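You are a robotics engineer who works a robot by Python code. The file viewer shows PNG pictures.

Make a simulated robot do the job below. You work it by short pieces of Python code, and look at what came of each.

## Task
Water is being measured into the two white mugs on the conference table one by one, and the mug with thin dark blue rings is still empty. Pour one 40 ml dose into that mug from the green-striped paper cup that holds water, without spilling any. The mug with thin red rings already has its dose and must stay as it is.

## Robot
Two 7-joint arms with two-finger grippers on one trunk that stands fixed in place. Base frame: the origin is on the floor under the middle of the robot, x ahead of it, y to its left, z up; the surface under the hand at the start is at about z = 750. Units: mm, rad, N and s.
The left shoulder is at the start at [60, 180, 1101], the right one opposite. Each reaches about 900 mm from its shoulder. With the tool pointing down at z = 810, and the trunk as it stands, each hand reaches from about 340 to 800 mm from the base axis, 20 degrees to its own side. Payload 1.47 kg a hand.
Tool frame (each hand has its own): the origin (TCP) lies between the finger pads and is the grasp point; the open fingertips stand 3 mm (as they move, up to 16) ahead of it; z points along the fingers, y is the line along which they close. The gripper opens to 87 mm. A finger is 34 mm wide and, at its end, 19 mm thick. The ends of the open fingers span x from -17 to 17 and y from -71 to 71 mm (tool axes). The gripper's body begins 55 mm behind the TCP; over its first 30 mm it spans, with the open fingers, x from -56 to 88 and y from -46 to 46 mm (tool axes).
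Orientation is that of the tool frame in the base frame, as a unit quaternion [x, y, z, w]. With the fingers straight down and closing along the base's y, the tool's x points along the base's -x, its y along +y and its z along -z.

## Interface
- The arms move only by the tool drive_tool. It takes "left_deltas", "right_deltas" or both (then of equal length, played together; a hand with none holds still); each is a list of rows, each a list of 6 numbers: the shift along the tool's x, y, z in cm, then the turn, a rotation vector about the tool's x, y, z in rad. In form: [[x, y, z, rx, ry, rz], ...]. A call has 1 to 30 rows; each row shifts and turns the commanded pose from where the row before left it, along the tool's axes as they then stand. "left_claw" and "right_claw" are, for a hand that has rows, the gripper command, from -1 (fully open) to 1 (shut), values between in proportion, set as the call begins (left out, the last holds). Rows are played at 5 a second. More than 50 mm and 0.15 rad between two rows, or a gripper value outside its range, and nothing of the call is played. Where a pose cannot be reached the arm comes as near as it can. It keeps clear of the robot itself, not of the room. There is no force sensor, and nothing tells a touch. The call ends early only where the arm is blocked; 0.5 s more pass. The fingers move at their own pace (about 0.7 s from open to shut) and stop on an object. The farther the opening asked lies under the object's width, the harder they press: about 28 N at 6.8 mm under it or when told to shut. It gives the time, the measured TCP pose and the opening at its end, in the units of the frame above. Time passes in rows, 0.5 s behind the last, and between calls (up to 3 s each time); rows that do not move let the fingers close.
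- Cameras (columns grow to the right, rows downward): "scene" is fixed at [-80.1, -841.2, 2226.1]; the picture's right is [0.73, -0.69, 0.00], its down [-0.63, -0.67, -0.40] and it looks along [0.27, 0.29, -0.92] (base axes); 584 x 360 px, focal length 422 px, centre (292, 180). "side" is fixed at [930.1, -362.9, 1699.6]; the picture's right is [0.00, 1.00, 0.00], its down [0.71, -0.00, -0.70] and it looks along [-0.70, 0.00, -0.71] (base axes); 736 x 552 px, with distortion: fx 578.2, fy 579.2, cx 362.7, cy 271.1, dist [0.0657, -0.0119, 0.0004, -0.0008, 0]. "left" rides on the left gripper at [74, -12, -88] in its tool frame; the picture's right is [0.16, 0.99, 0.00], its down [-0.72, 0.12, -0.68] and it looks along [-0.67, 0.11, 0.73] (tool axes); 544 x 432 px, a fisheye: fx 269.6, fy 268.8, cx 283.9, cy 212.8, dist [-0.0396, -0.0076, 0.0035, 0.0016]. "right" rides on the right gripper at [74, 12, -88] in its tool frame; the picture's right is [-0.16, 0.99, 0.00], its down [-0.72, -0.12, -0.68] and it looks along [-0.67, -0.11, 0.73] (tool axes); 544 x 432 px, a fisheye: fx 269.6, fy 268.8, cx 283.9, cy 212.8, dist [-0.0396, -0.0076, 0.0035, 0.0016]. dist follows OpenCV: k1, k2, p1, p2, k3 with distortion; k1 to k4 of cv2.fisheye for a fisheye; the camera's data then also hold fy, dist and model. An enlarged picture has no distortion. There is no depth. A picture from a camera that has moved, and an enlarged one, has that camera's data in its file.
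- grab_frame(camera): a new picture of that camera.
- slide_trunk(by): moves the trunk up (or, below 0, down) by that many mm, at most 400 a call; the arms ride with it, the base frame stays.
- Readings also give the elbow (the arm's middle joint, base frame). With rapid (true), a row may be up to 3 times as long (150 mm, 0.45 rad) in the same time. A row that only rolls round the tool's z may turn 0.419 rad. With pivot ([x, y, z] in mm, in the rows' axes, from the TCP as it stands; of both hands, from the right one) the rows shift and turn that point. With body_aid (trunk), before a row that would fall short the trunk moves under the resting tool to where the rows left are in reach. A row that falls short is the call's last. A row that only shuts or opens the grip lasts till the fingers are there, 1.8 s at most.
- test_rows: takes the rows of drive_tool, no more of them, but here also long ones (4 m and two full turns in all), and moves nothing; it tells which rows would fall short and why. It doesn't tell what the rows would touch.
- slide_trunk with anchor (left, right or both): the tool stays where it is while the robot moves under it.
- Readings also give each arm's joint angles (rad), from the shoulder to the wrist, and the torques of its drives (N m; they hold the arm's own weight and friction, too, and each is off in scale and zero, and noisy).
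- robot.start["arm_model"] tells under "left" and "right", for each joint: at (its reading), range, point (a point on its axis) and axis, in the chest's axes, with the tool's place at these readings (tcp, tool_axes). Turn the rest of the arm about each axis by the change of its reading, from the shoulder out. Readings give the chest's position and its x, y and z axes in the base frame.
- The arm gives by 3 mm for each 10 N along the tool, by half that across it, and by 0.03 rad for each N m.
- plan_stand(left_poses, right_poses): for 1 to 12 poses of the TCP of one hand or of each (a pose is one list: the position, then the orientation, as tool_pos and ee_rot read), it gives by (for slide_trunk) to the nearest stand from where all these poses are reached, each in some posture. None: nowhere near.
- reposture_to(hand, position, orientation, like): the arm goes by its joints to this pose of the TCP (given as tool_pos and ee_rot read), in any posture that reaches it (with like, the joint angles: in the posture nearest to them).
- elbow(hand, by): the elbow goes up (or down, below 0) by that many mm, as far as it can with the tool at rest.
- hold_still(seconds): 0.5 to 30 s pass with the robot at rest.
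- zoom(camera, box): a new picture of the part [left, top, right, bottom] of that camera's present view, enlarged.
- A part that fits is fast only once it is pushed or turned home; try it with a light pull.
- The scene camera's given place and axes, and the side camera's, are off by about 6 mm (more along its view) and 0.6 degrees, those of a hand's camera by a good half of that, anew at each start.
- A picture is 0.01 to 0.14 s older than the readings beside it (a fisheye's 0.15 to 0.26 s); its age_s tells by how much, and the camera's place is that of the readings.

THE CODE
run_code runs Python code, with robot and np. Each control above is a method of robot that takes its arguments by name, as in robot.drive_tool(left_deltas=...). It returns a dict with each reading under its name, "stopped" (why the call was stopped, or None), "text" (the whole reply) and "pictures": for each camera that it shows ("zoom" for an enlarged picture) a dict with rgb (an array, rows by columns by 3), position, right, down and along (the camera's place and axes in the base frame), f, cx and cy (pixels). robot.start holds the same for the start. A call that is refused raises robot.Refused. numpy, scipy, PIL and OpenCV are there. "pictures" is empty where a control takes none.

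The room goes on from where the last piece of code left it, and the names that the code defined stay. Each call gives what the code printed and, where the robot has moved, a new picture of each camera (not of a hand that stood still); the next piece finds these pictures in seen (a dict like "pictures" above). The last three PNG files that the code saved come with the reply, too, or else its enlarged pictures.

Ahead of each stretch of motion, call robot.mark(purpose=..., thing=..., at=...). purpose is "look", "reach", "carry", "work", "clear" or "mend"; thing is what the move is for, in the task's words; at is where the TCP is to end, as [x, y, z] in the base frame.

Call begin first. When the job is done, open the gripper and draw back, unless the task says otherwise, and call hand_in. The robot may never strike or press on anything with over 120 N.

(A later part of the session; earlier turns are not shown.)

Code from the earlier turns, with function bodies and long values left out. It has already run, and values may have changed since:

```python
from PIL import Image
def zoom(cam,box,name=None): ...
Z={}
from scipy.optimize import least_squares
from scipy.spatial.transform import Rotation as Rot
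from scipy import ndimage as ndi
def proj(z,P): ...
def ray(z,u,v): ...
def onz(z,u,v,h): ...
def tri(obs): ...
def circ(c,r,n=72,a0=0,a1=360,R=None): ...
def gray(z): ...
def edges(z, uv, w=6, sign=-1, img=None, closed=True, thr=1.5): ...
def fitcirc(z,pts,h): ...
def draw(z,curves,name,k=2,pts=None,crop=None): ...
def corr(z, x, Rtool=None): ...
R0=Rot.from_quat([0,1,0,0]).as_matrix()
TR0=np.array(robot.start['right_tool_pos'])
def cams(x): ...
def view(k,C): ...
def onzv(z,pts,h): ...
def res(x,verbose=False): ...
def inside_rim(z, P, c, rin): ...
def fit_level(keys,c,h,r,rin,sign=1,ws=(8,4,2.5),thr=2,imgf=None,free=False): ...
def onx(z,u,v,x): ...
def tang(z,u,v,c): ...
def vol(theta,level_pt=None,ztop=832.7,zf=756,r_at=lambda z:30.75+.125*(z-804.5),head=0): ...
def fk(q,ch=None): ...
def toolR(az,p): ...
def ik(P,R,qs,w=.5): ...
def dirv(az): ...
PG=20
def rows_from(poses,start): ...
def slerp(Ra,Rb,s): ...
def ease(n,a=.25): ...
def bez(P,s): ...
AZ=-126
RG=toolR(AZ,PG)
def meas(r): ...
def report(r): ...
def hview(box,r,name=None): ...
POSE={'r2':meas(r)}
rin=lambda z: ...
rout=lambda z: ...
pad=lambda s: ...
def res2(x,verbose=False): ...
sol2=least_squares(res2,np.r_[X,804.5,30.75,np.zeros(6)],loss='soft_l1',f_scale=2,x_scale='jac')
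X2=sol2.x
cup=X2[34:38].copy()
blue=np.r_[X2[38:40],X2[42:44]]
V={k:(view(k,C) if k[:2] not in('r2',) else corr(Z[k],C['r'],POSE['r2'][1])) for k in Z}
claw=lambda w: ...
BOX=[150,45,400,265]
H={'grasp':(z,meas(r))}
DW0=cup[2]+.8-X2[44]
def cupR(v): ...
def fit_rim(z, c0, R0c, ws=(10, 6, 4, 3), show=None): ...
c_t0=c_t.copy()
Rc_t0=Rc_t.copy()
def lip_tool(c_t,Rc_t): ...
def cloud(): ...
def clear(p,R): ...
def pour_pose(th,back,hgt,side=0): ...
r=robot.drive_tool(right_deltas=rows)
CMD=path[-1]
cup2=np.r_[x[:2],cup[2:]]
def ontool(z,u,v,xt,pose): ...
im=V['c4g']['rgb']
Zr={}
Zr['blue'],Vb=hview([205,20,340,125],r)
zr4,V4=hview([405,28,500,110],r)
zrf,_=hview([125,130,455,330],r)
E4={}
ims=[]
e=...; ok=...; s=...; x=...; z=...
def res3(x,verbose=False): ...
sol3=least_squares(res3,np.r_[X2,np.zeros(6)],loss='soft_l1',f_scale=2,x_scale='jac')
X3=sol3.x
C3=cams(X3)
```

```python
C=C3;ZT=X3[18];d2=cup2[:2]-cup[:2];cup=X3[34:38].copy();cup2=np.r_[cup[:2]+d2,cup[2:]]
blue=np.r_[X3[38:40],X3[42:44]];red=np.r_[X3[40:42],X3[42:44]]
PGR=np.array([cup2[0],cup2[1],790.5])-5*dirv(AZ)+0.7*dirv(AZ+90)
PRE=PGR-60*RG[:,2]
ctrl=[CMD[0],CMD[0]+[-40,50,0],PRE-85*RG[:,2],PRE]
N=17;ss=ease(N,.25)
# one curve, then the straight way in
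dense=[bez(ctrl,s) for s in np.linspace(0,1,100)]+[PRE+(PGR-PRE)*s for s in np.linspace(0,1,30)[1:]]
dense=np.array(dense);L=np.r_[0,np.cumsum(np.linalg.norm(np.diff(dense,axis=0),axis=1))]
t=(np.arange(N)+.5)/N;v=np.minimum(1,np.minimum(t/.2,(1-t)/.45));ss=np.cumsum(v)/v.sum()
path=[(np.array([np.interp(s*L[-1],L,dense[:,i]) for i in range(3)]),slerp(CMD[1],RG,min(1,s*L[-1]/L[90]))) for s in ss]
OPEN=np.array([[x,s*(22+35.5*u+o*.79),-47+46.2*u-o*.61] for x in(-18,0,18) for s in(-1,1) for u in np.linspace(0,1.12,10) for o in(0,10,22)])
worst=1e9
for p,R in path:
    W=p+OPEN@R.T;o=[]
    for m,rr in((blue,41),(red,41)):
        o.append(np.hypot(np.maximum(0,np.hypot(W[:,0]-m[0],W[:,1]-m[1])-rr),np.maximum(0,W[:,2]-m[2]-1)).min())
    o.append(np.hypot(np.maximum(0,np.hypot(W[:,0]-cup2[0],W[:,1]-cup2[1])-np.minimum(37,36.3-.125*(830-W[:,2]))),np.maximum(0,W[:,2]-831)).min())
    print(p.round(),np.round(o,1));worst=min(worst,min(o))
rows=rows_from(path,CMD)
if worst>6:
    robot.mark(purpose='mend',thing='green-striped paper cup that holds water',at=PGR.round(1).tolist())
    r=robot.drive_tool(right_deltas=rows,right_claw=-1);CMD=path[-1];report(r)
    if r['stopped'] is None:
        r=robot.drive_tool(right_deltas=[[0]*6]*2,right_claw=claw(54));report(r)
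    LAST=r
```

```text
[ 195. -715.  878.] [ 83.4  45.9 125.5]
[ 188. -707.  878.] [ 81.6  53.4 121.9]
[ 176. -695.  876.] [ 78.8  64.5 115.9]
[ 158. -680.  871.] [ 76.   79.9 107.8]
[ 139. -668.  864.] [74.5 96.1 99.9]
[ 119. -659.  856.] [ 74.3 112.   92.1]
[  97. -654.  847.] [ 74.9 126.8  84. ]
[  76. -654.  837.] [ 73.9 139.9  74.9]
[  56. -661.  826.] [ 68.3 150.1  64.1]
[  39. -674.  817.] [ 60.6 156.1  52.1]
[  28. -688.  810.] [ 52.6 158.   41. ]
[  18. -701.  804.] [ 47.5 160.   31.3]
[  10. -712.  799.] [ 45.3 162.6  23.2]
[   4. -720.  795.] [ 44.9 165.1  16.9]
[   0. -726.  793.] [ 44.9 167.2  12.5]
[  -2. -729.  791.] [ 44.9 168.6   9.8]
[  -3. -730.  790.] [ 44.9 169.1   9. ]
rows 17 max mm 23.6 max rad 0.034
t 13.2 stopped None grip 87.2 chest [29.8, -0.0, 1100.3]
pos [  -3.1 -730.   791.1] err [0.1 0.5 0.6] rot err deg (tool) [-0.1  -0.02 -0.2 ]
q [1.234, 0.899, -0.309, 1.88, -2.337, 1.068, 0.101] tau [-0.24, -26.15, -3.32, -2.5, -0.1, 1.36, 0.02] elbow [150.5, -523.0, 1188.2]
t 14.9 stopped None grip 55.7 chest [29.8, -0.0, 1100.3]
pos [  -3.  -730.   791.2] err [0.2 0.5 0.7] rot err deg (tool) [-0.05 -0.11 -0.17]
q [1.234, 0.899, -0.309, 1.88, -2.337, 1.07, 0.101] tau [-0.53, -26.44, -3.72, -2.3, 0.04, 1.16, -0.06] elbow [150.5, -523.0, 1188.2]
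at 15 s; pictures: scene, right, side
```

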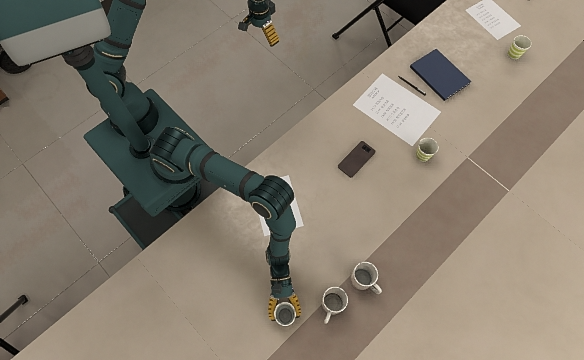

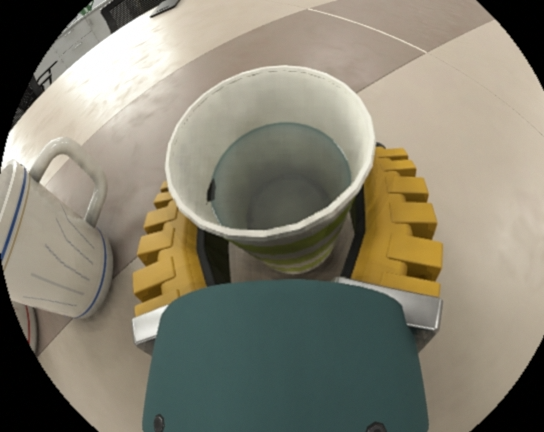

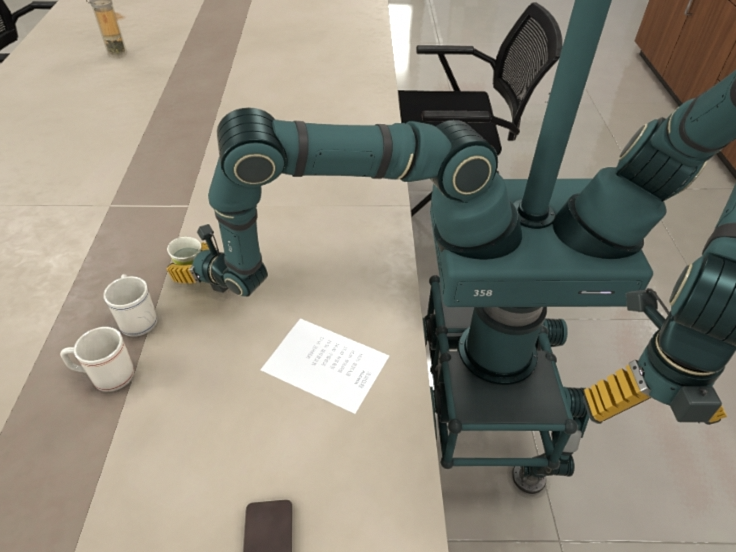

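```python
zraw,z=hview(BOX,r);H['grasp2']=(z,meas(r))
c,Rc,eo,ei=fit_rim(z,cup2[:3]+[0,0,.8],np.eye(3),ws=(14,10,6,4))
print(c,'axis',Rc[:,2],np.degrees(np.arccos(Rc[2,2])))
draw(z,[proj(z,circ(c,36.65,60,R=Rc)),proj(z,circ(c-[0,0,DW0],30.77,60))],'a.png')
Z['c5']=zoom('scene',[257,285,317,335]);V['c5']=corr(Z['c5'],C['c'])
Z['s5']=zoom('side',[145,215,245,290]);V['s5']=corr(Z['s5'],C['s'])
z=V['c5'];draw(z,[proj(z,circ(cup2[:3],36.9,60))],'b.png')
z=V['s5'];draw(z,[proj(z,circ(cup2[:3],36.9,60))],'c.png')
```

```text
rim rms 0.15 83 48
[  -6.09217176 -737.88464558  826.09941098] axis [0.05966996 0.06494938 0.99610294] 5.059960495111461
at 15 s; pictures: a.png, b.png, c.png
```

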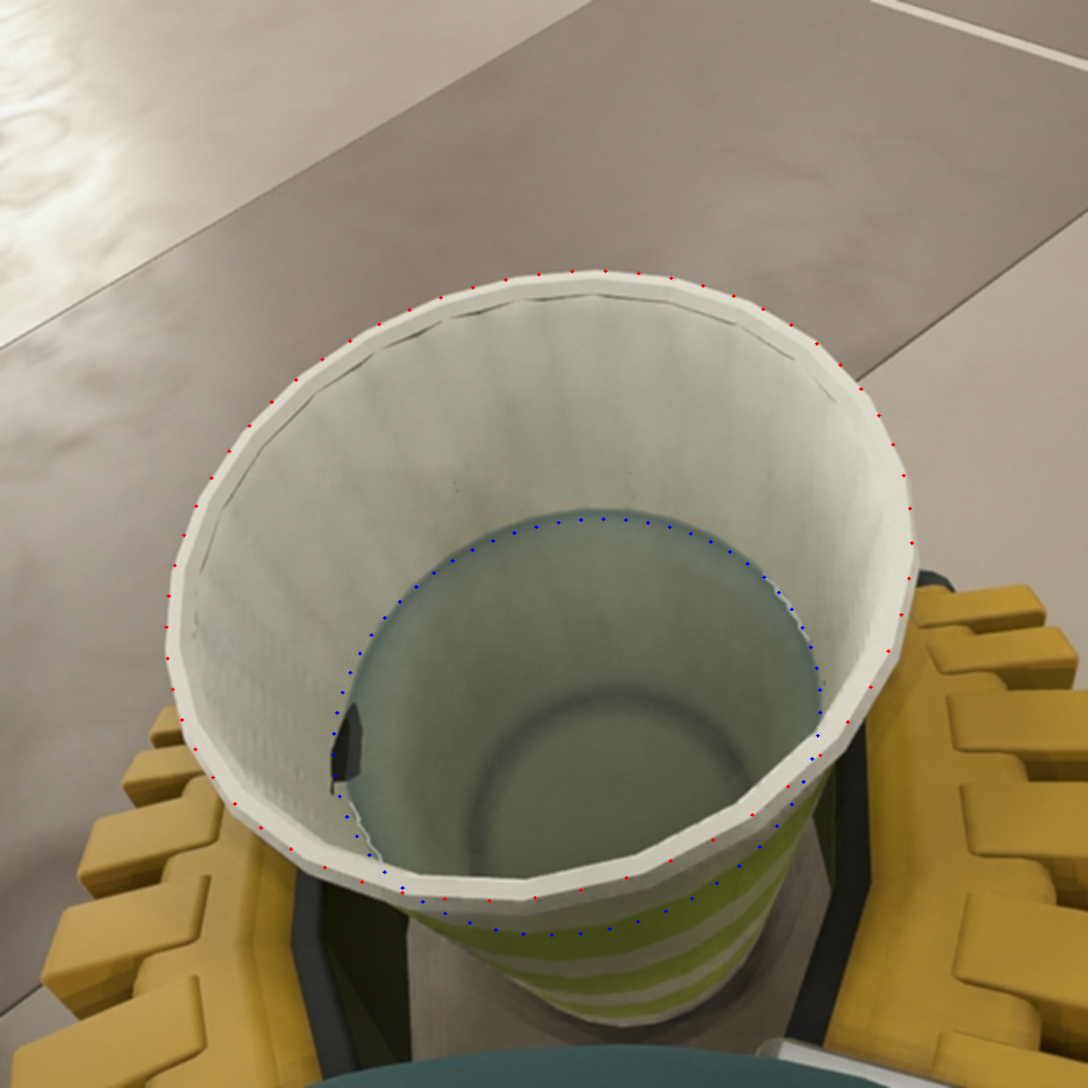

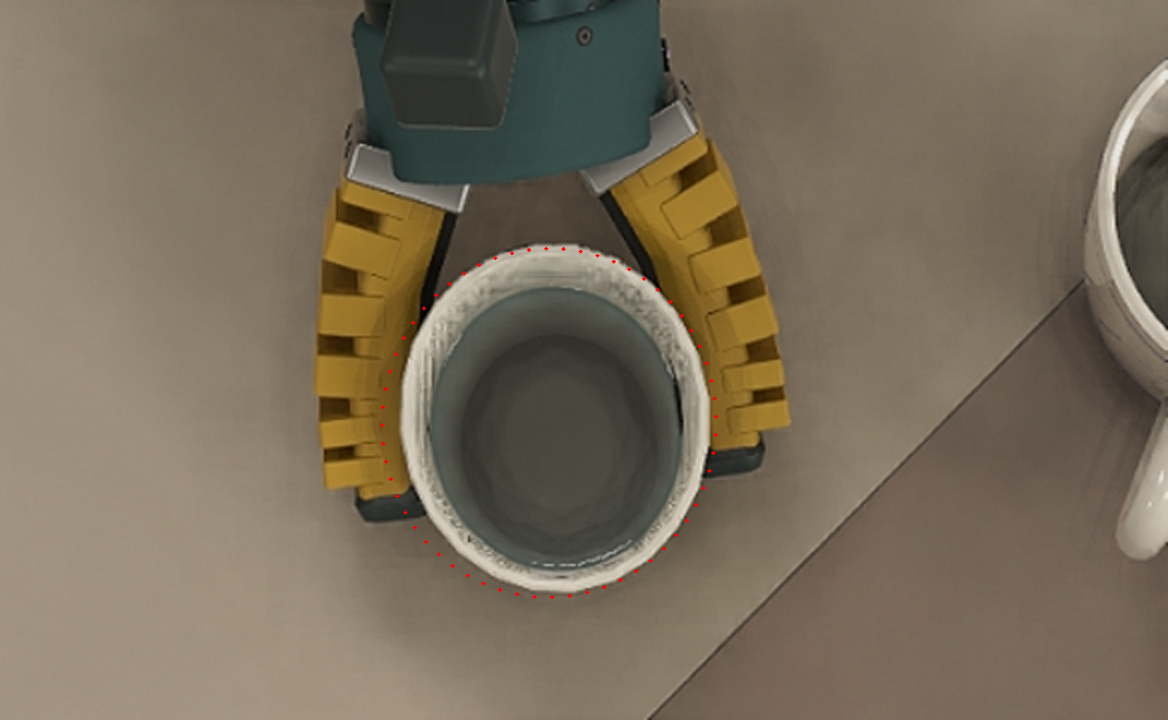

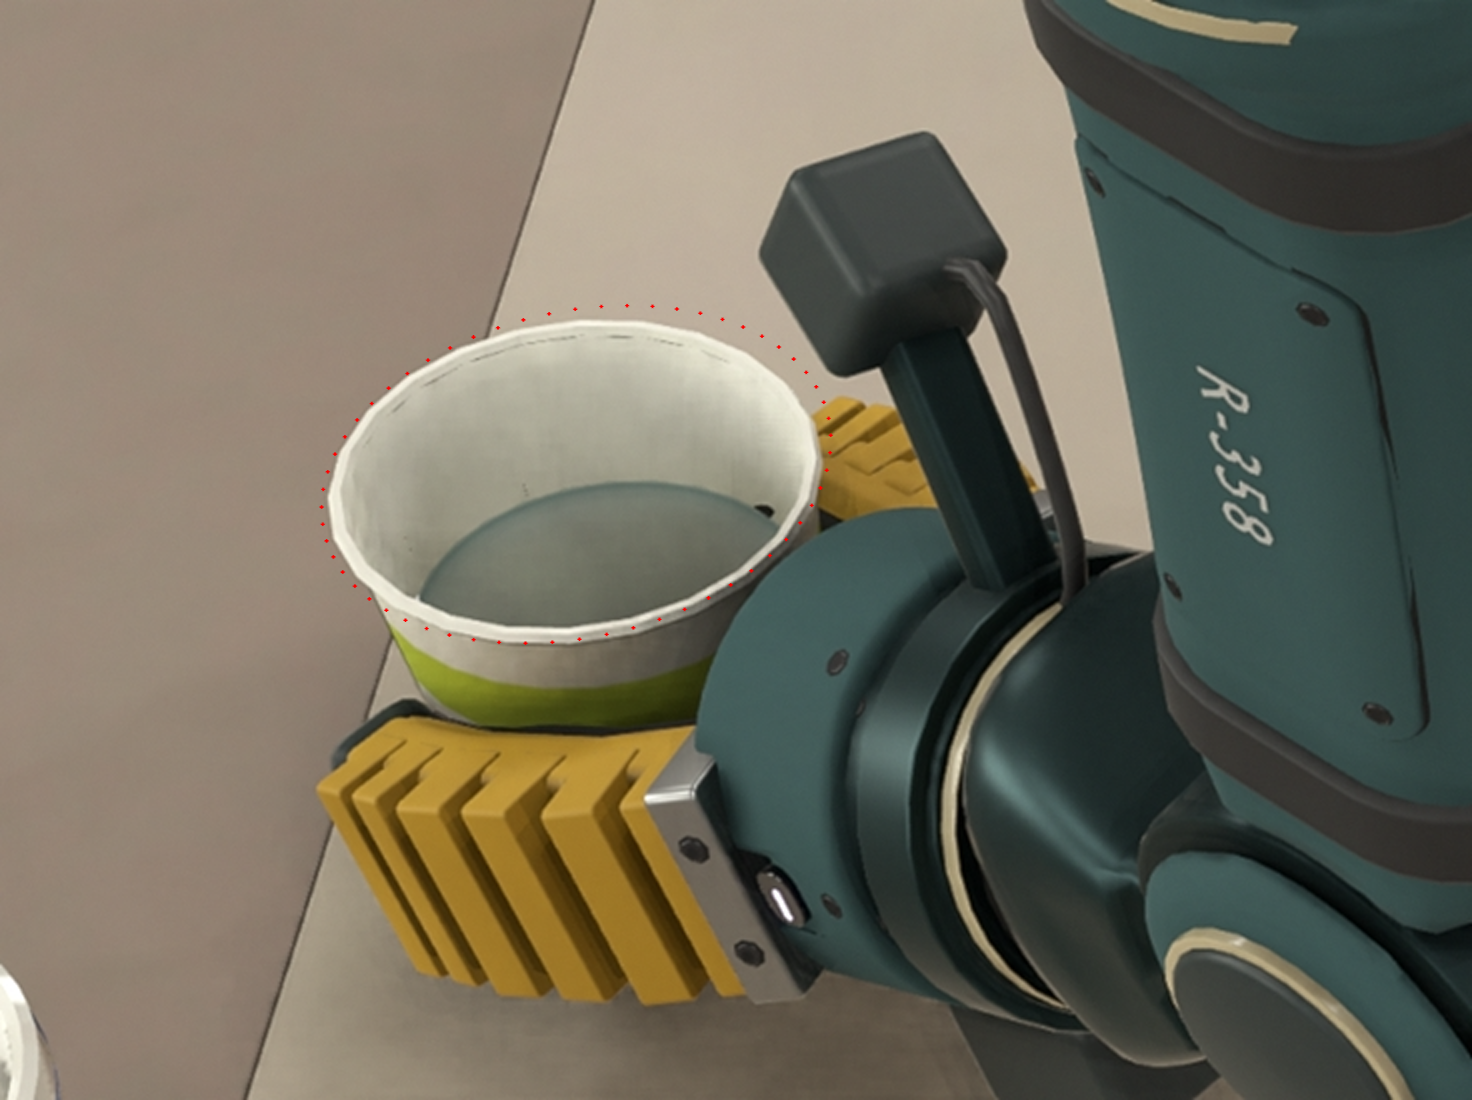

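```python
def ell(c,R,r,sx,sy,d=0,n=144):
    a=np.radians(np.linspace(0,360,n,endpoint=False))
    return c+np.stack([sx*r*np.cos(a),sy*r*np.sin(a),-d+0*a],-1)@R.T
def rays(z,pts): return z['along']+np.outer((pts[:,0]-z['cx'])/z['f'],z['right'])+np.outer((pts[:,1]-z['cy'])/z['f'],z['down'])
def cupframe(az): # x forward (pour side), y along the closing line, z up
    f=dirv(az);return np.stack([f,np.cross([0,0,1],f),[0,0,1]],1)
def rim_edges(z,c,R,sx,sy,w):
    cam=R.T@(z['position']-c);ang=np.arctan2(cam[1],cam[0]);ca=np.cos(np.radians(np.linspace(0,360,144,endpoint=False))-ang)
    steep=cam[2]/np.linalg.norm(cam)>.95
    eo,oko=edges(z,proj(z,ell(c,R,36.65,sx,sy)),w=w,sign=-1,thr=4)
    ei,oki=edges(z,proj(z,ell(c,R,34.7,sx,sy)),w=w,sign=1,thr=4)
    return (eo[oko],ei[:0]) if steep else (eo[oko&(ca<.25)],ei[oki&(ca>.45)])
def rim_res(z,c,R,sx,sy,eo,ei,ro=36.65):
    o=R.T@(z['position']-c);out=[]
    for pts,rr in((eo,ro),(ei,34.7)):
        if len(pts)==0: continue
        d=rays(z,pts)@R;Q=o+d*(-o[2]/d[:,2])[:,None];out+=list(np.hypot(Q[:,0]/sx,Q[:,1]/sy)-rr)
    return np.array(out)
RC0=cupframe(AZ)
for nm,z,ws in(('scene',V['c5'],(6,3)),('side',V['s5'],(6,3)),('hand',H['grasp2'][0],(14,8,4))):
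    c=np.array([-5.3,-735.3,830.2]);sx,sy=1,.93
    for w in ws:
        eo,ei=rim_edges(z,c,RC0,sx,sy,w)
        s=least_squares(lambda x:rim_res(z,np.r_[x[:2],830.2],RC0,x[2],x[3],eo,ei,36.9 if nm=='scene' else 36.65),[c[0],c[1],sx,sy],loss='soft_l1',f_scale=.15)
        c=np.r_[s.x[:2],830.2];sx,sy=s.x[2:]
    print(nm,s.x.round(3),np.std(s.fun).round(2))
    # water
    d,wx,wy=28.2,sx,sy
    for w in ws:
        P=ell(c,RC0,30.8,wx,wy,d);e,ok=edges(z,proj(z,P),w=w,sign=1,thr=4)
        o=RC0.T@(z['position']-c);D=(P-z['position'])@RC0;Q=o+D*(-o[2]/D[:,2])[:,None];ok&=np.hypot(Q[:,0]/sx,Q[:,1]/sy)<33.5
        def f(x):
            D=rays(z,e[ok])@RC0;Q=o+D*((-x[0]-o[2])/D[:,2])[:,None]
            return np.r_[np.hypot(Q[:,0]/x[1],Q[:,1]/x[2])-(30.8+.125*(28.2-x[0])),(x[1]-sx)*300,(x[2]-sy)*(300 if nm=='side' else 1)]
        s=least_squares(f,[d,wx,wy],loss='soft_l1',f_scale=.15);d,wx,wy=s.x
    print('   water',s.x.round(3),np.std(s.fun).round(2),ok.sum())
    if nm=='hand': draw(z,[proj(z,ell(c,RC0,36.65,sx,sy,n=60)),proj(z,ell(c,RC0,30.8+.125*(28.2-d),wx,wy,d,n=60))],'a.png')
```

```text
scene [  -5.127 -734.338    0.998    0.922] 0.2
   water [26.646  0.994  0.918] 0.41 137
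side [  -4.802 -733.996    0.998    0.919] 0.25
   water [28.118  0.998  0.919] 0.17 50
hand [  -5.498 -735.345    1.021    0.934] 0.19
   water [28.609  1.021  0.937] 0.25 83
at 15 s; pictures: a.png
```

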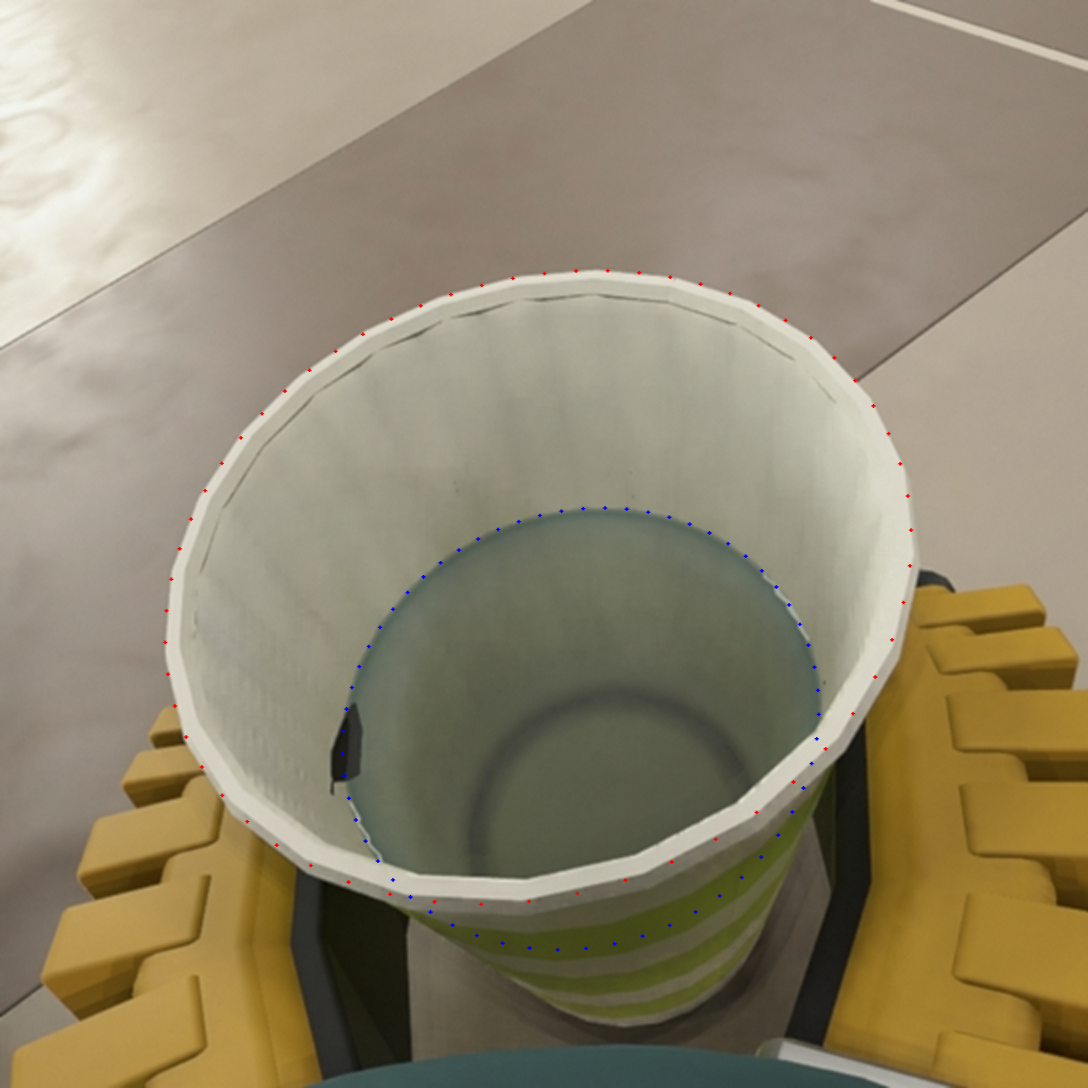

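```python
def pose_in_hand(z,c,R,sy=.92,ws=(10,6,4,3),fit_sy=False):
    c=np.array(c,float);R=R.copy()
    for w in ws:
        eo,ei=rim_edges(z,c,R,1,sy,w)
        s=least_squares(lambda x:rim_res(z,c+x[:3],R@cupR(x[3:]),1,sy,eo,ei),np.zeros(5),loss='soft_l1',f_scale=.15,x_scale=[1,1,1,.02,.02])
        c=c+s.x[:3];R=R@cupR(s.x[3:])
    return c,R,np.std(s.fun)
z,(pm,Rm)=H['grasp2']
c,Rc,e=pose_in_hand(z,[-5.4,-735,831],RC0);c_t=Rm.T@(c-pm);Rc_t=Rm.T@Rc
print('on table',c.round(1),(RC0.T@Rc[:,2]).round(4),e,c_t.round(2))
c_t1,Rc_t1=c_t.copy(),Rc_t.copy();GR_CMD=CMD;GR_MEAS=(pm,Rm)
path=[(CMD[0]+[0,0,h],RG) for h in(3,9,15)]
robot.mark(purpose='carry',thing='green-striped paper cup to the mug with thin dark blue rings',at=path[-1][0].round(1).tolist())
r=robot.drive_tool(right_deltas=rows_from(path,CMD));CMD=path[-1];report(r);LAST=r
```

```text
on table [  -5.3 -734.4  831. ] [-0.0061 -0.0097  0.9999] 0.1169132629109005 [39.03 -0.61 -9.12]
rows 3 max mm 6.0 max rad 0.0
t 15.9 stopped None grip 55.7 chest [29.8, -0.0, 1100.3]
pos [  -4.3 -729.1  804.6] err [-1.1  1.4 -0.9] rot err deg (tool) [-0.05 -0.11 -0.17]
q [1.227, 0.859, -0.316, 1.913, -2.342, 1.063, 0.098] tau [-0.13, -26.19, -4.22, -2.85, -0.05, 1.67, -0.02] elbow [149.0, -520.7, 1201.1]
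at 16 s; pictures: scene, right, side
```

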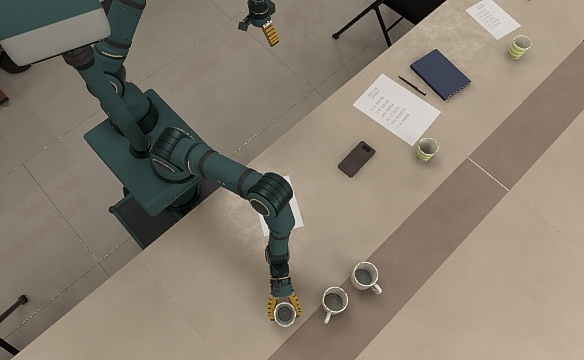

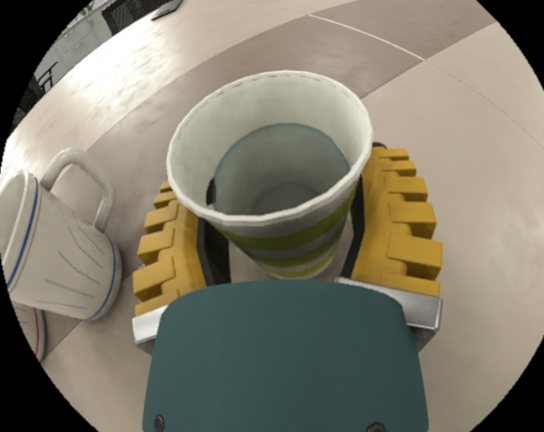

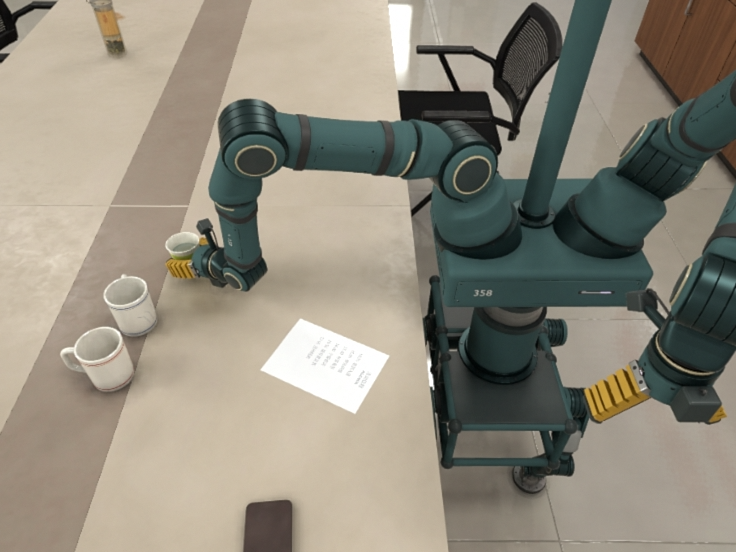

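```python
def check_hand(tag,r,name='a.png'):
    zraw,z=hview(BOX,r);pm,Rm=meas(r);H[tag]=(z,(pm,Rm))
    c,Rc,e=pose_in_hand(z,pm+Rm@c_t,Rm@Rc_t,ws=(14,10,6,4,3))
    ct,Rt=Rm.T@(c-pm),Rm.T@Rc
    print(tag,'rim centre',c.round(1),'in tool',ct.round(2),'moved',(ct-c_t1).round(2),'turned deg',np.degrees(Rot.from_matrix(Rc_t1.T@Rt).as_rotvec()).round(2),'rms',round(e,2))
    if name: draw(z,[proj(z,ell(c,Rc,36.65,1,.92,n=60))],name)
    return ct,Rt
ct,Rt=check_hand('lift',r)
Z['s6']=zoom('side',[145,215,245,290],'b.png');V['s6']=corr(Z['s6'],C['s'])
```

```text
lift rim centre [  -7.4 -735.3  843.4] in tool [38.79 -1.08 -6.91] moved [-0.23 -0.47  2.21] turned deg [-0.3   5.73 -0.  ] rms 0.13
at 16 s; pictures: a.png, b.png
```

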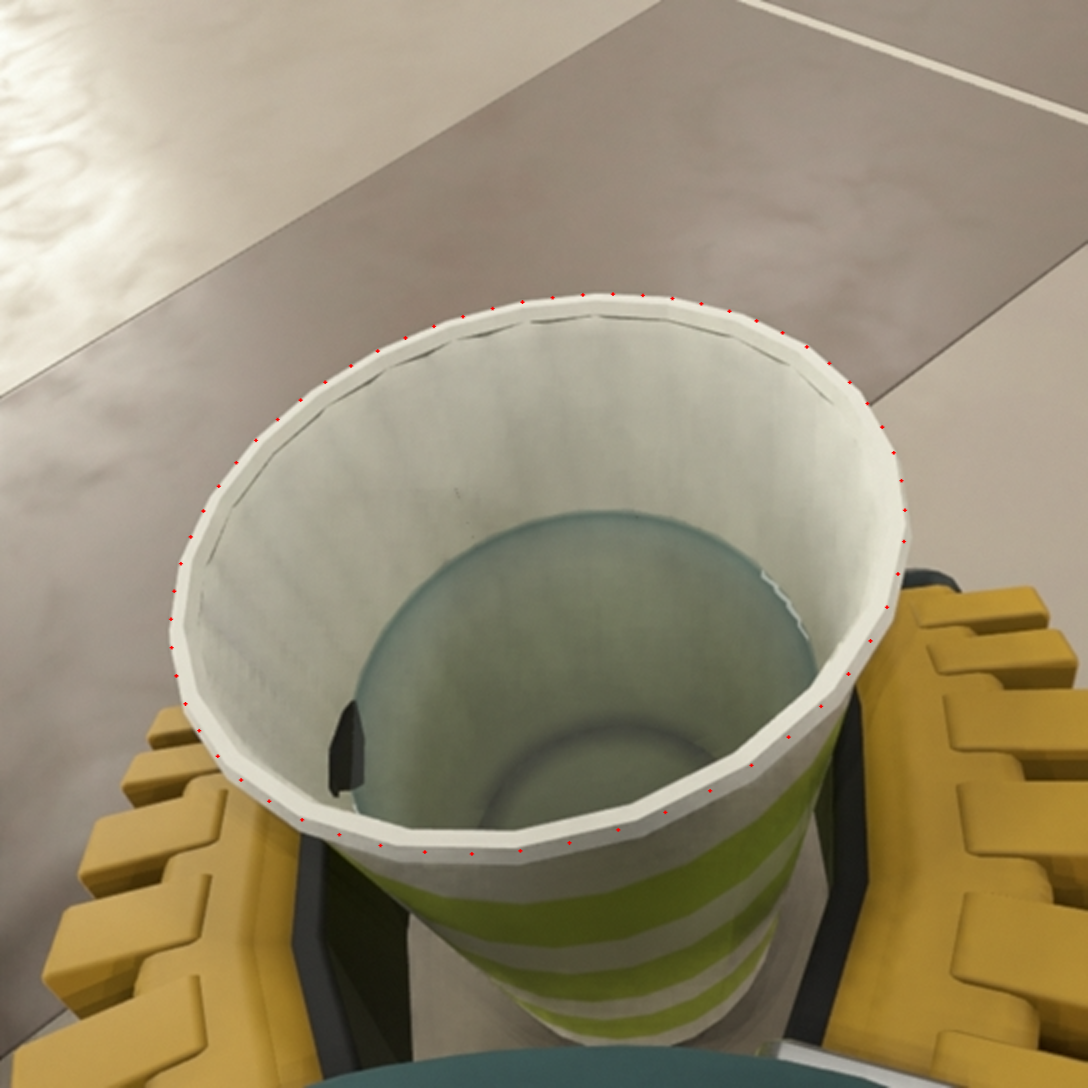

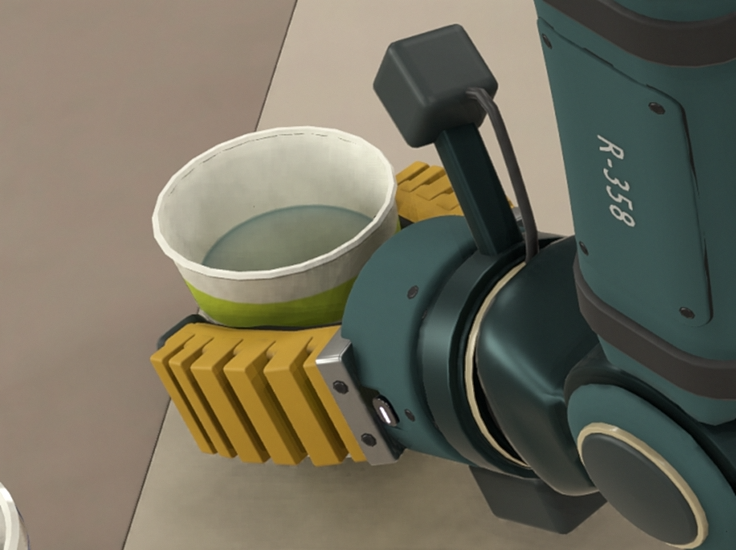

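```python
z=V['c5']
for n,pp in {'+y outer':[(345,178),(326,250),(319,300),(318,360),(322,425),(326,487),(358,518)],'-y outer':[(708,142),(735,195),(757,262),(778,328),(785,385),(790,424),(763,468)]}.items():
    print(n,[ontool(z,u/2,v/2,17,GR_MEAS)[1:].round(1).tolist() for u,v in pp])
c_t,Rc_t=ct.copy(),Rt.copy();c_t[1]=-.5
zs=[-60,-50,-40,-30,-20,-10,0,8,17];yo=[42,45,49,51,52,52,51,50,45]
FING=np.array([[x,s*(np.interp(zz,zs,yo)-o),zz] for x in np.linspace(-18,18,9) for s in(-1,1) for o in(0,8,16) for zz in np.linspace(-60,17,27)])
BODY=np.array([[x,y,zz] for x in np.linspace(-58,45,8) for y in np.linspace(-46,46,7) for zz in(-55,-70,-85,-110,-130)]+[[x,y,zz] for x in(58,90) for y in(-4,28) for zz in(-70,-105)],float)
CU=np.vstack([ell(c_t,Rc_t,36.2-.125*d if d>2 else 37,1,1,d,48) for d in np.linspace(0,83,28)]+[ell(c_t,Rc_t,rr,1,1,83,24) for rr in(8,16,22)])
GP=np.vstack([FING,BODY])
AZP=-124;PD=dirv(AZP+90)
def rollR(th,az=None): 
    az=AZP if az is None else az
    return Rot.from_rotvec(-np.radians(th)*dirv(az)).as_matrix()@toolR(az,PG)
def low_lip(R,c_t,Rc_t,rr=34.7):
    a=R@Rc_t[:,2];d=np.array([0,0,-1.]);d=d-a*(d@a);d/=np.linalg.norm(d);return R@c_t+rr*d,np.degrees(np.arccos(a[2]))
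def roll_pose(th,back,hgt,side=0):
    R=rollR(th);l,_=low_lip(rollR(max(th,45)),c_t,Rc_t);lt=rollR(max(th,45)).T@l
    L=np.array([blue[0],blue[1],blue[2]+1+hgt])-back*PD+side*dirv(AZP)
    return L-R@lt,R
print((rollR(50)@Rc_t[:,2]).round(2),PD.round(2))
for th,back,hgt in((20,50,70),(30,28,64),(35,21,60),(41,17,56),(45,17,53),(50,17,50),(54,17,48)):
    p,R=roll_pose(th,back,hgt);l,tl=low_lip(R,c_t,Rc_t);W=p+FING@R.T-(p+l)
    near=(abs(W@dirv(AZP))<8)&(W[:,2]<0)
    print(th,'tilt',round(tl,1),'clear',clear(p,R),'finger ahead of lip',(W[near]@PD).max().round(1),p.round())
```

```text
+y outer [[39.8, -62.0], [45.9, -46.7], [48.8, -35.9], [50.5, -22.8], [51.3, -8.5], [52.1, 5.2], [45.8, 12.9]]
-y outer [[-42.1, -59.2], [-46.7, -46.7], [-49.8, -31.3], [-52.7, -16.2], [-52.8, -3.5], [-52.8, 5.3], [-45.6, 14.1]]
[ 0.58 -0.5   0.65] [ 0.83 -0.56  0.  ]
20 tilt 20.2 clear [ 38.3 147.7  18.6 126.1] finger ahead of lip 8.1 [  66. -752.  895.]
30 tilt 30.0 clear [ 26.6 126.3   7.2 107.4] finger ahead of lip 3.4 [  81. -762.  897.]
35 tilt 34.9 clear [ 23.8 118.5   4.2 100.4] finger ahead of lip 0.9 [  86. -765.  897.]
41 tilt 40.8 clear [ 24.  113.2   4.4  94.3] finger ahead of lip -1.1 [  89. -767.  899.]
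45 tilt 44.8 clear [ 25.5 111.6   6.   90.6] finger ahead of lip -3.0 [  88. -767.  899.]
50 tilt 49.8 clear [ 27.3 110.3   8.1  86.2] finger ahead of lip -5.3 [  88. -767.  901.]
54 tilt 53.7 clear [ 28.8 109.4   9.8  82.6] finger ahead of lip -7.2 [  88. -768.  903.]
at 16 s; pictures: none, as the robot has not moved
```

```python
pE,RE=roll_pose(30,27,70)
ctrl=[CMD[0],CMD[0]+[0,0,55],pE+[-45,22,4],pE]
def Rmix(s): return rollR(30*s,AZ+(AZP-AZ)*s)
path=[(bez(ctrl,s),Rmix(s**1.6)) for s in ease(14,.3)]
cl=np.array([clear(p,R) for p,R in path]);print(cl.min(0),cl[:,2])
rows=rows_from(path,CMD)
pp=[roll_pose(*a) for a in((35,21,65),(41,17,61),(45,17,57),(50,17,53),(56,17,50))]
print([clear(*a)[2] for a in pp])
tt=robot.test_rows(right_deltas=rows_from(path+pp,CMD))['text'];print(tt)
if 'every row is in reach' in tt and cl.min()>8:
    robot.mark(purpose='carry',thing='green-striped paper cup to the mug with thin dark blue rings',at=pE.round(1).tolist())
    r=robot.drive_tool(right_deltas=rows);CMD=path[-1];report(r);LAST=r
    ct,Rt=check_hand('roll30',r)
    Z['s7']=zoom('side',[95,215,235,320],'b.png');V['s7']=corr(Z['s7'],C['s'])
    Z['c7']=zoom('scene',[280,265,380,330],'c.png');V['c7']=corr(Z['c7'],C['c'])
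```

```text
[ 29.4 128.7  12.3 109.1] [72.  71.7 70.4 67.3 62.5 56.6 50.2 43.3 35.8 27.9 20.9 15.9 13.2 12.3]
rows 14 max mm 15.8 max rad 0.072
[np.float64(8.8), np.float64(8.1), np.float64(9.1), np.float64(10.6), np.float64(13.0)]
rows 19 max mm 15.8 max rad 0.105
every row is in reach
t 19.1 stopped None grip 56.1 chest [29.6, -0.3, 1101.5]
pos [  81.9 -762.1  903.9] err [-0.3  0.4  0.9] rot err deg (tool) [ 0.03 -0.45  0.18]
q [0.983, 0.703, -0.377, 1.798, -1.861, 1.026, -0.845] tau [-1.0, -26.04, -3.4, -5.04, -0.42, 1.48, -0.09] elbow [192.3, -481.3, 1265.1]
roll30 rim centre [  92.4 -779.3  937.9] in tool [39.15  0.98 -5.62] moved [0.12 1.59 3.5 ] turned deg [-0.11  6.06 -0.01] rms 0.13
at 20 s; pictures: scene, right, side, a.png, b.png, c.png
```

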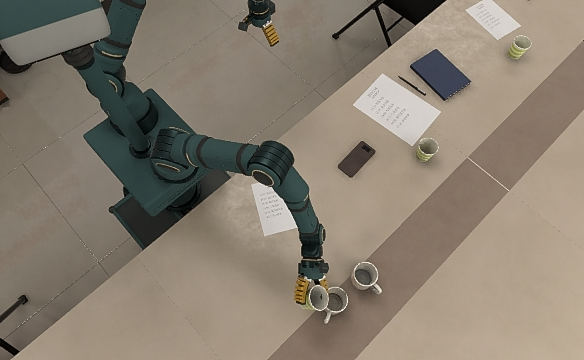

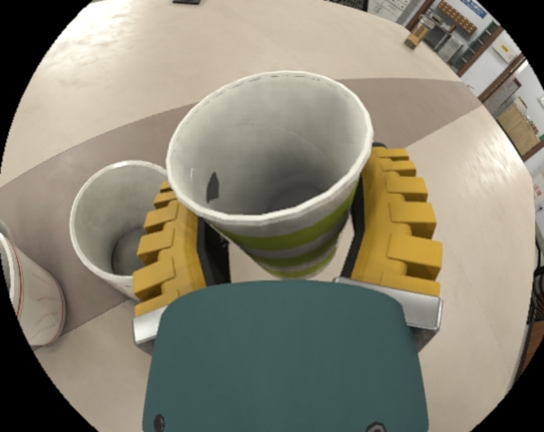

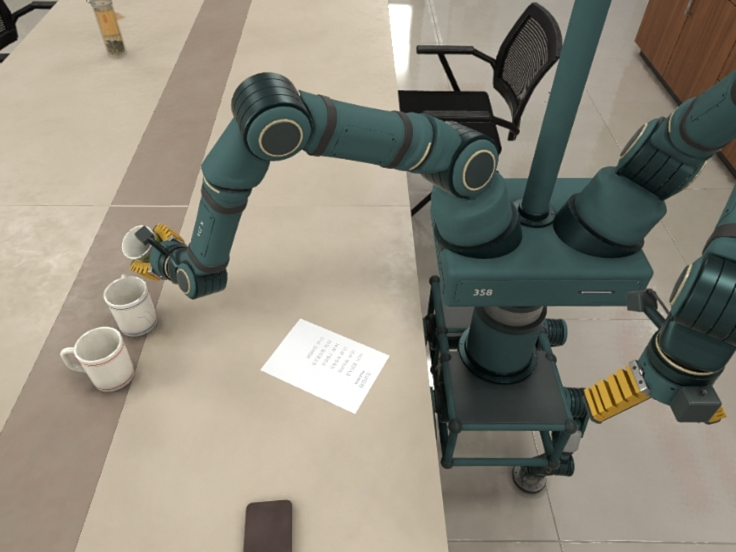

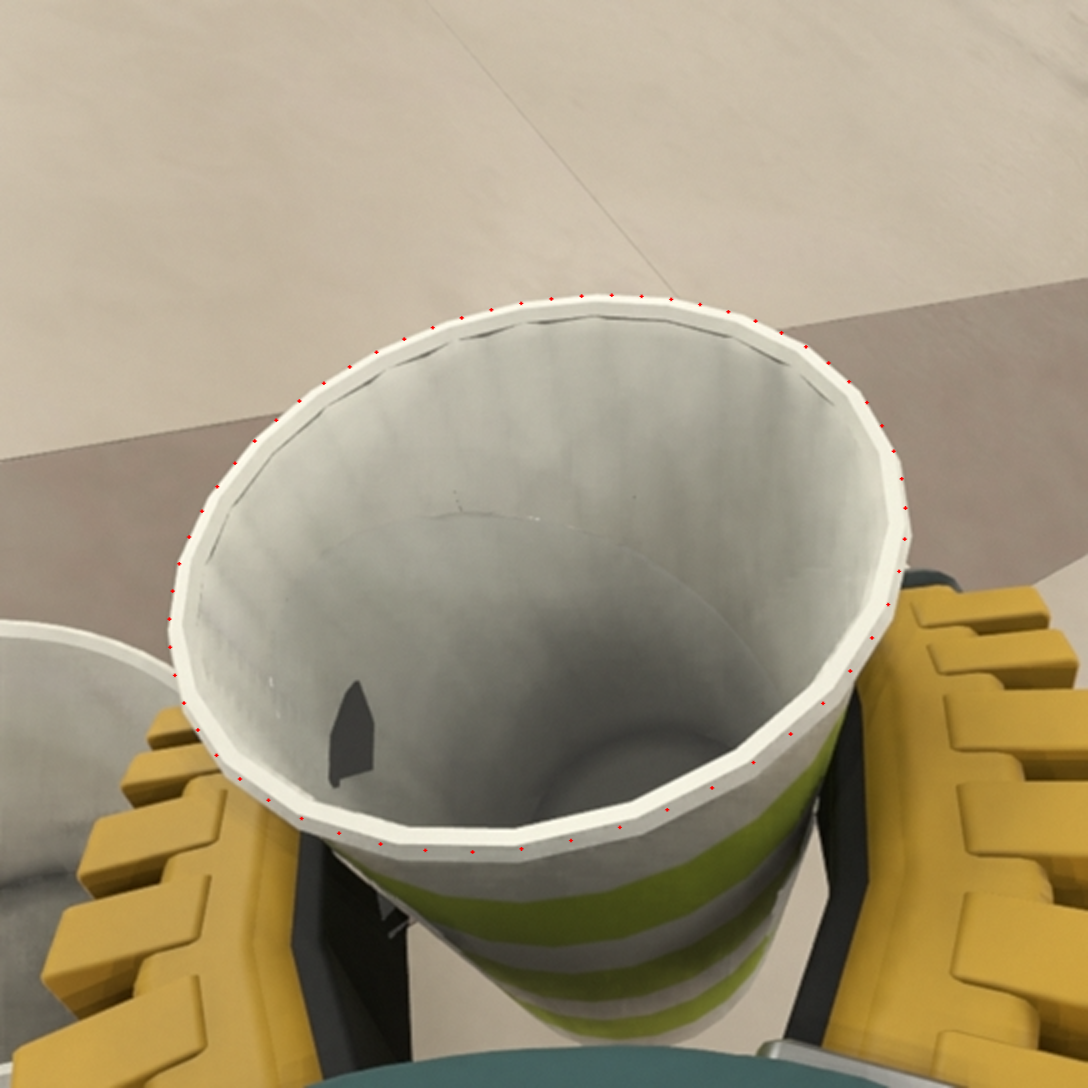

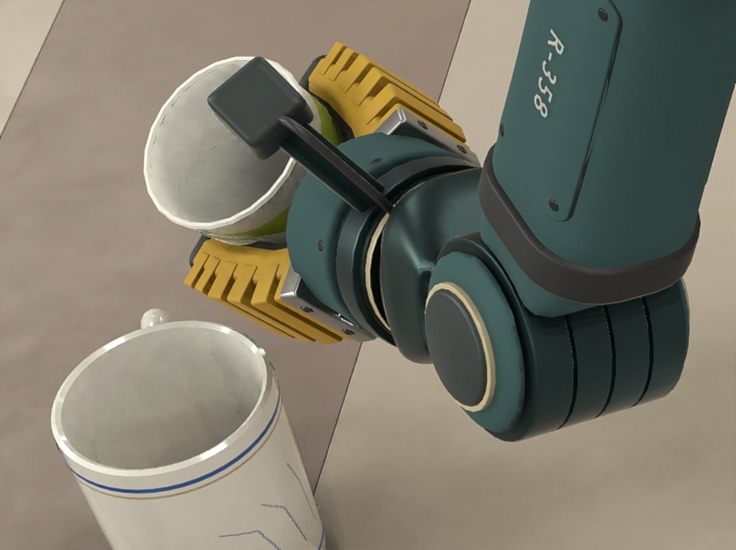

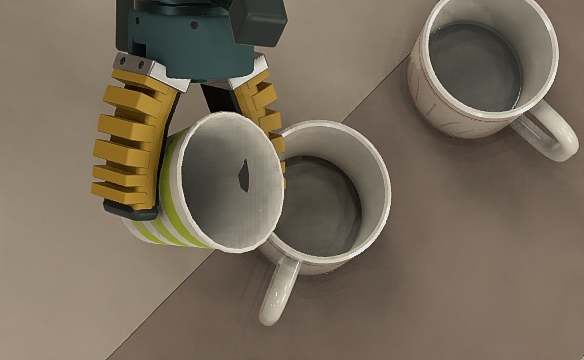

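```python
def tool_from_cam(zraw):
    # the tool's pose that goes with a hand picture
    Rcam=np.stack([zraw['right'],zraw['down'],zraw['along']],1);R=Rcam@RCAM_T.T
    return zraw['position']-R@PCAM_T,R
s0=robot.start['pictures']['right']
RCAM_T=R0.T@np.stack([s0['right'],s0['down'],s0['along']],1);PCAM_T=np.array([74.,12,-88])
print(R0.T@(s0['position']-TR0))
BOX2=[160,62,385,235]
def grab_hand(n=4,box=BOX2):
    zs=[zoom('right',box) for _ in range(n)]
    z=dict(zs[-1]);print('frames differ by',[np.abs(a['rgb'].astype(float)-z['rgb']).mean().round(2) for a in zs])
    z['rgb']=np.mean([a['rgb'] for a in zs],0).round().astype(np.uint8)
    pose=tool_from_cam(z);return corr(z,C['r'],pose[1]),pose
def enh(z,s=6,g=8):
    a=gray(z);return np.clip(128+g*(ndi.gaussian_filter(a,.7)-ndi.gaussian_filter(a,s)),0,255).astype(np.uint8)
def waterline(c,Rc,hz,sy=.92,n=144):
    # points of the inner wall at world height hz
    a=np.radians(np.linspace(0,360,n,endpoint=False));u=np.stack([np.cos(a),sy*np.sin(a),0*a],-1)@Rc.T;ax=Rc[:,2]
    r0=30.8+.125*28.2
    d=(c[2]+r0*u[:,2]-hz)/(ax[2]+.125*u[:,2])
    return c+(r0-.125*d)[:,None]*u-d[:,None]*ax,d
def volume(nrm,off,zf=76.7):
    # water of the round cup below the plane nrm.x<=off (cup frame, origin at the rim's top)
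    d=np.linspace(0,zf,800);r=30.8+.125*(28.2-d);s=np.hypot(nrm[0],nrm[1])+1e-9
    u=np.clip(-(off+nrm[2]*d)/s/r,-1,1);return np.trapezoid(r*r*(np.arccos(u)-u*np.sqrt(1-u*u)),d)/1000
V0=volume([0,0,1],-28.15);print('V0',V0)
z,pose=grab_hand();print(pose[0],meas(LAST)[0])
c,Rc,e=pose_in_hand(z,pose[0]+pose[1]@c_t,pose[1]@Rc_t);print(c,pose[1].T@(c-pose[0]),np.degrees(np.arccos(Rc[2,2])),e)
from scipy.optimize import brentq
off=brentq(lambda o:volume(Rc[2],o)-V0,-60,10);P,d=waterline(c,Rc,c[2]+off);print('expected',off,d.min(),d.max())
im=enh(z);zz_=dict(z);zz_['rgb']=np.dstack([im]*3)
draw(zz_,[proj(z,P[::3])],'a.png')
Image.fromarray(z['rgb']).resize((1088,1088),Image.BICUBIC).save('b.png')
Z['c8']=zoom('scene',[300,280,350,318]);V['c8']=corr(Z['c8'],C['c']);draw(V['c8'],[proj(V['c8'],P[::4])],'c.png')
```

```text
[ 75.3  13.4 -87.4]
V0 118.0334739980938
frames differ by [np.float64(12.9), np.float64(5.03), np.float64(3.06), np.float64(0.0)]
[  79.24767876 -761.91837278  904.71453182] [  81.9 -762.1  903.9]
[  92.37205297 -779.3787063   937.77377286] [38.97938562 -1.6290477  -6.91969965] 29.713321411371375 0.1261266651958932
expected -25.01498757664749 11.492938876688692 43.974173062684045
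at 20 s; pictures: a.png, b.png, c.png
```

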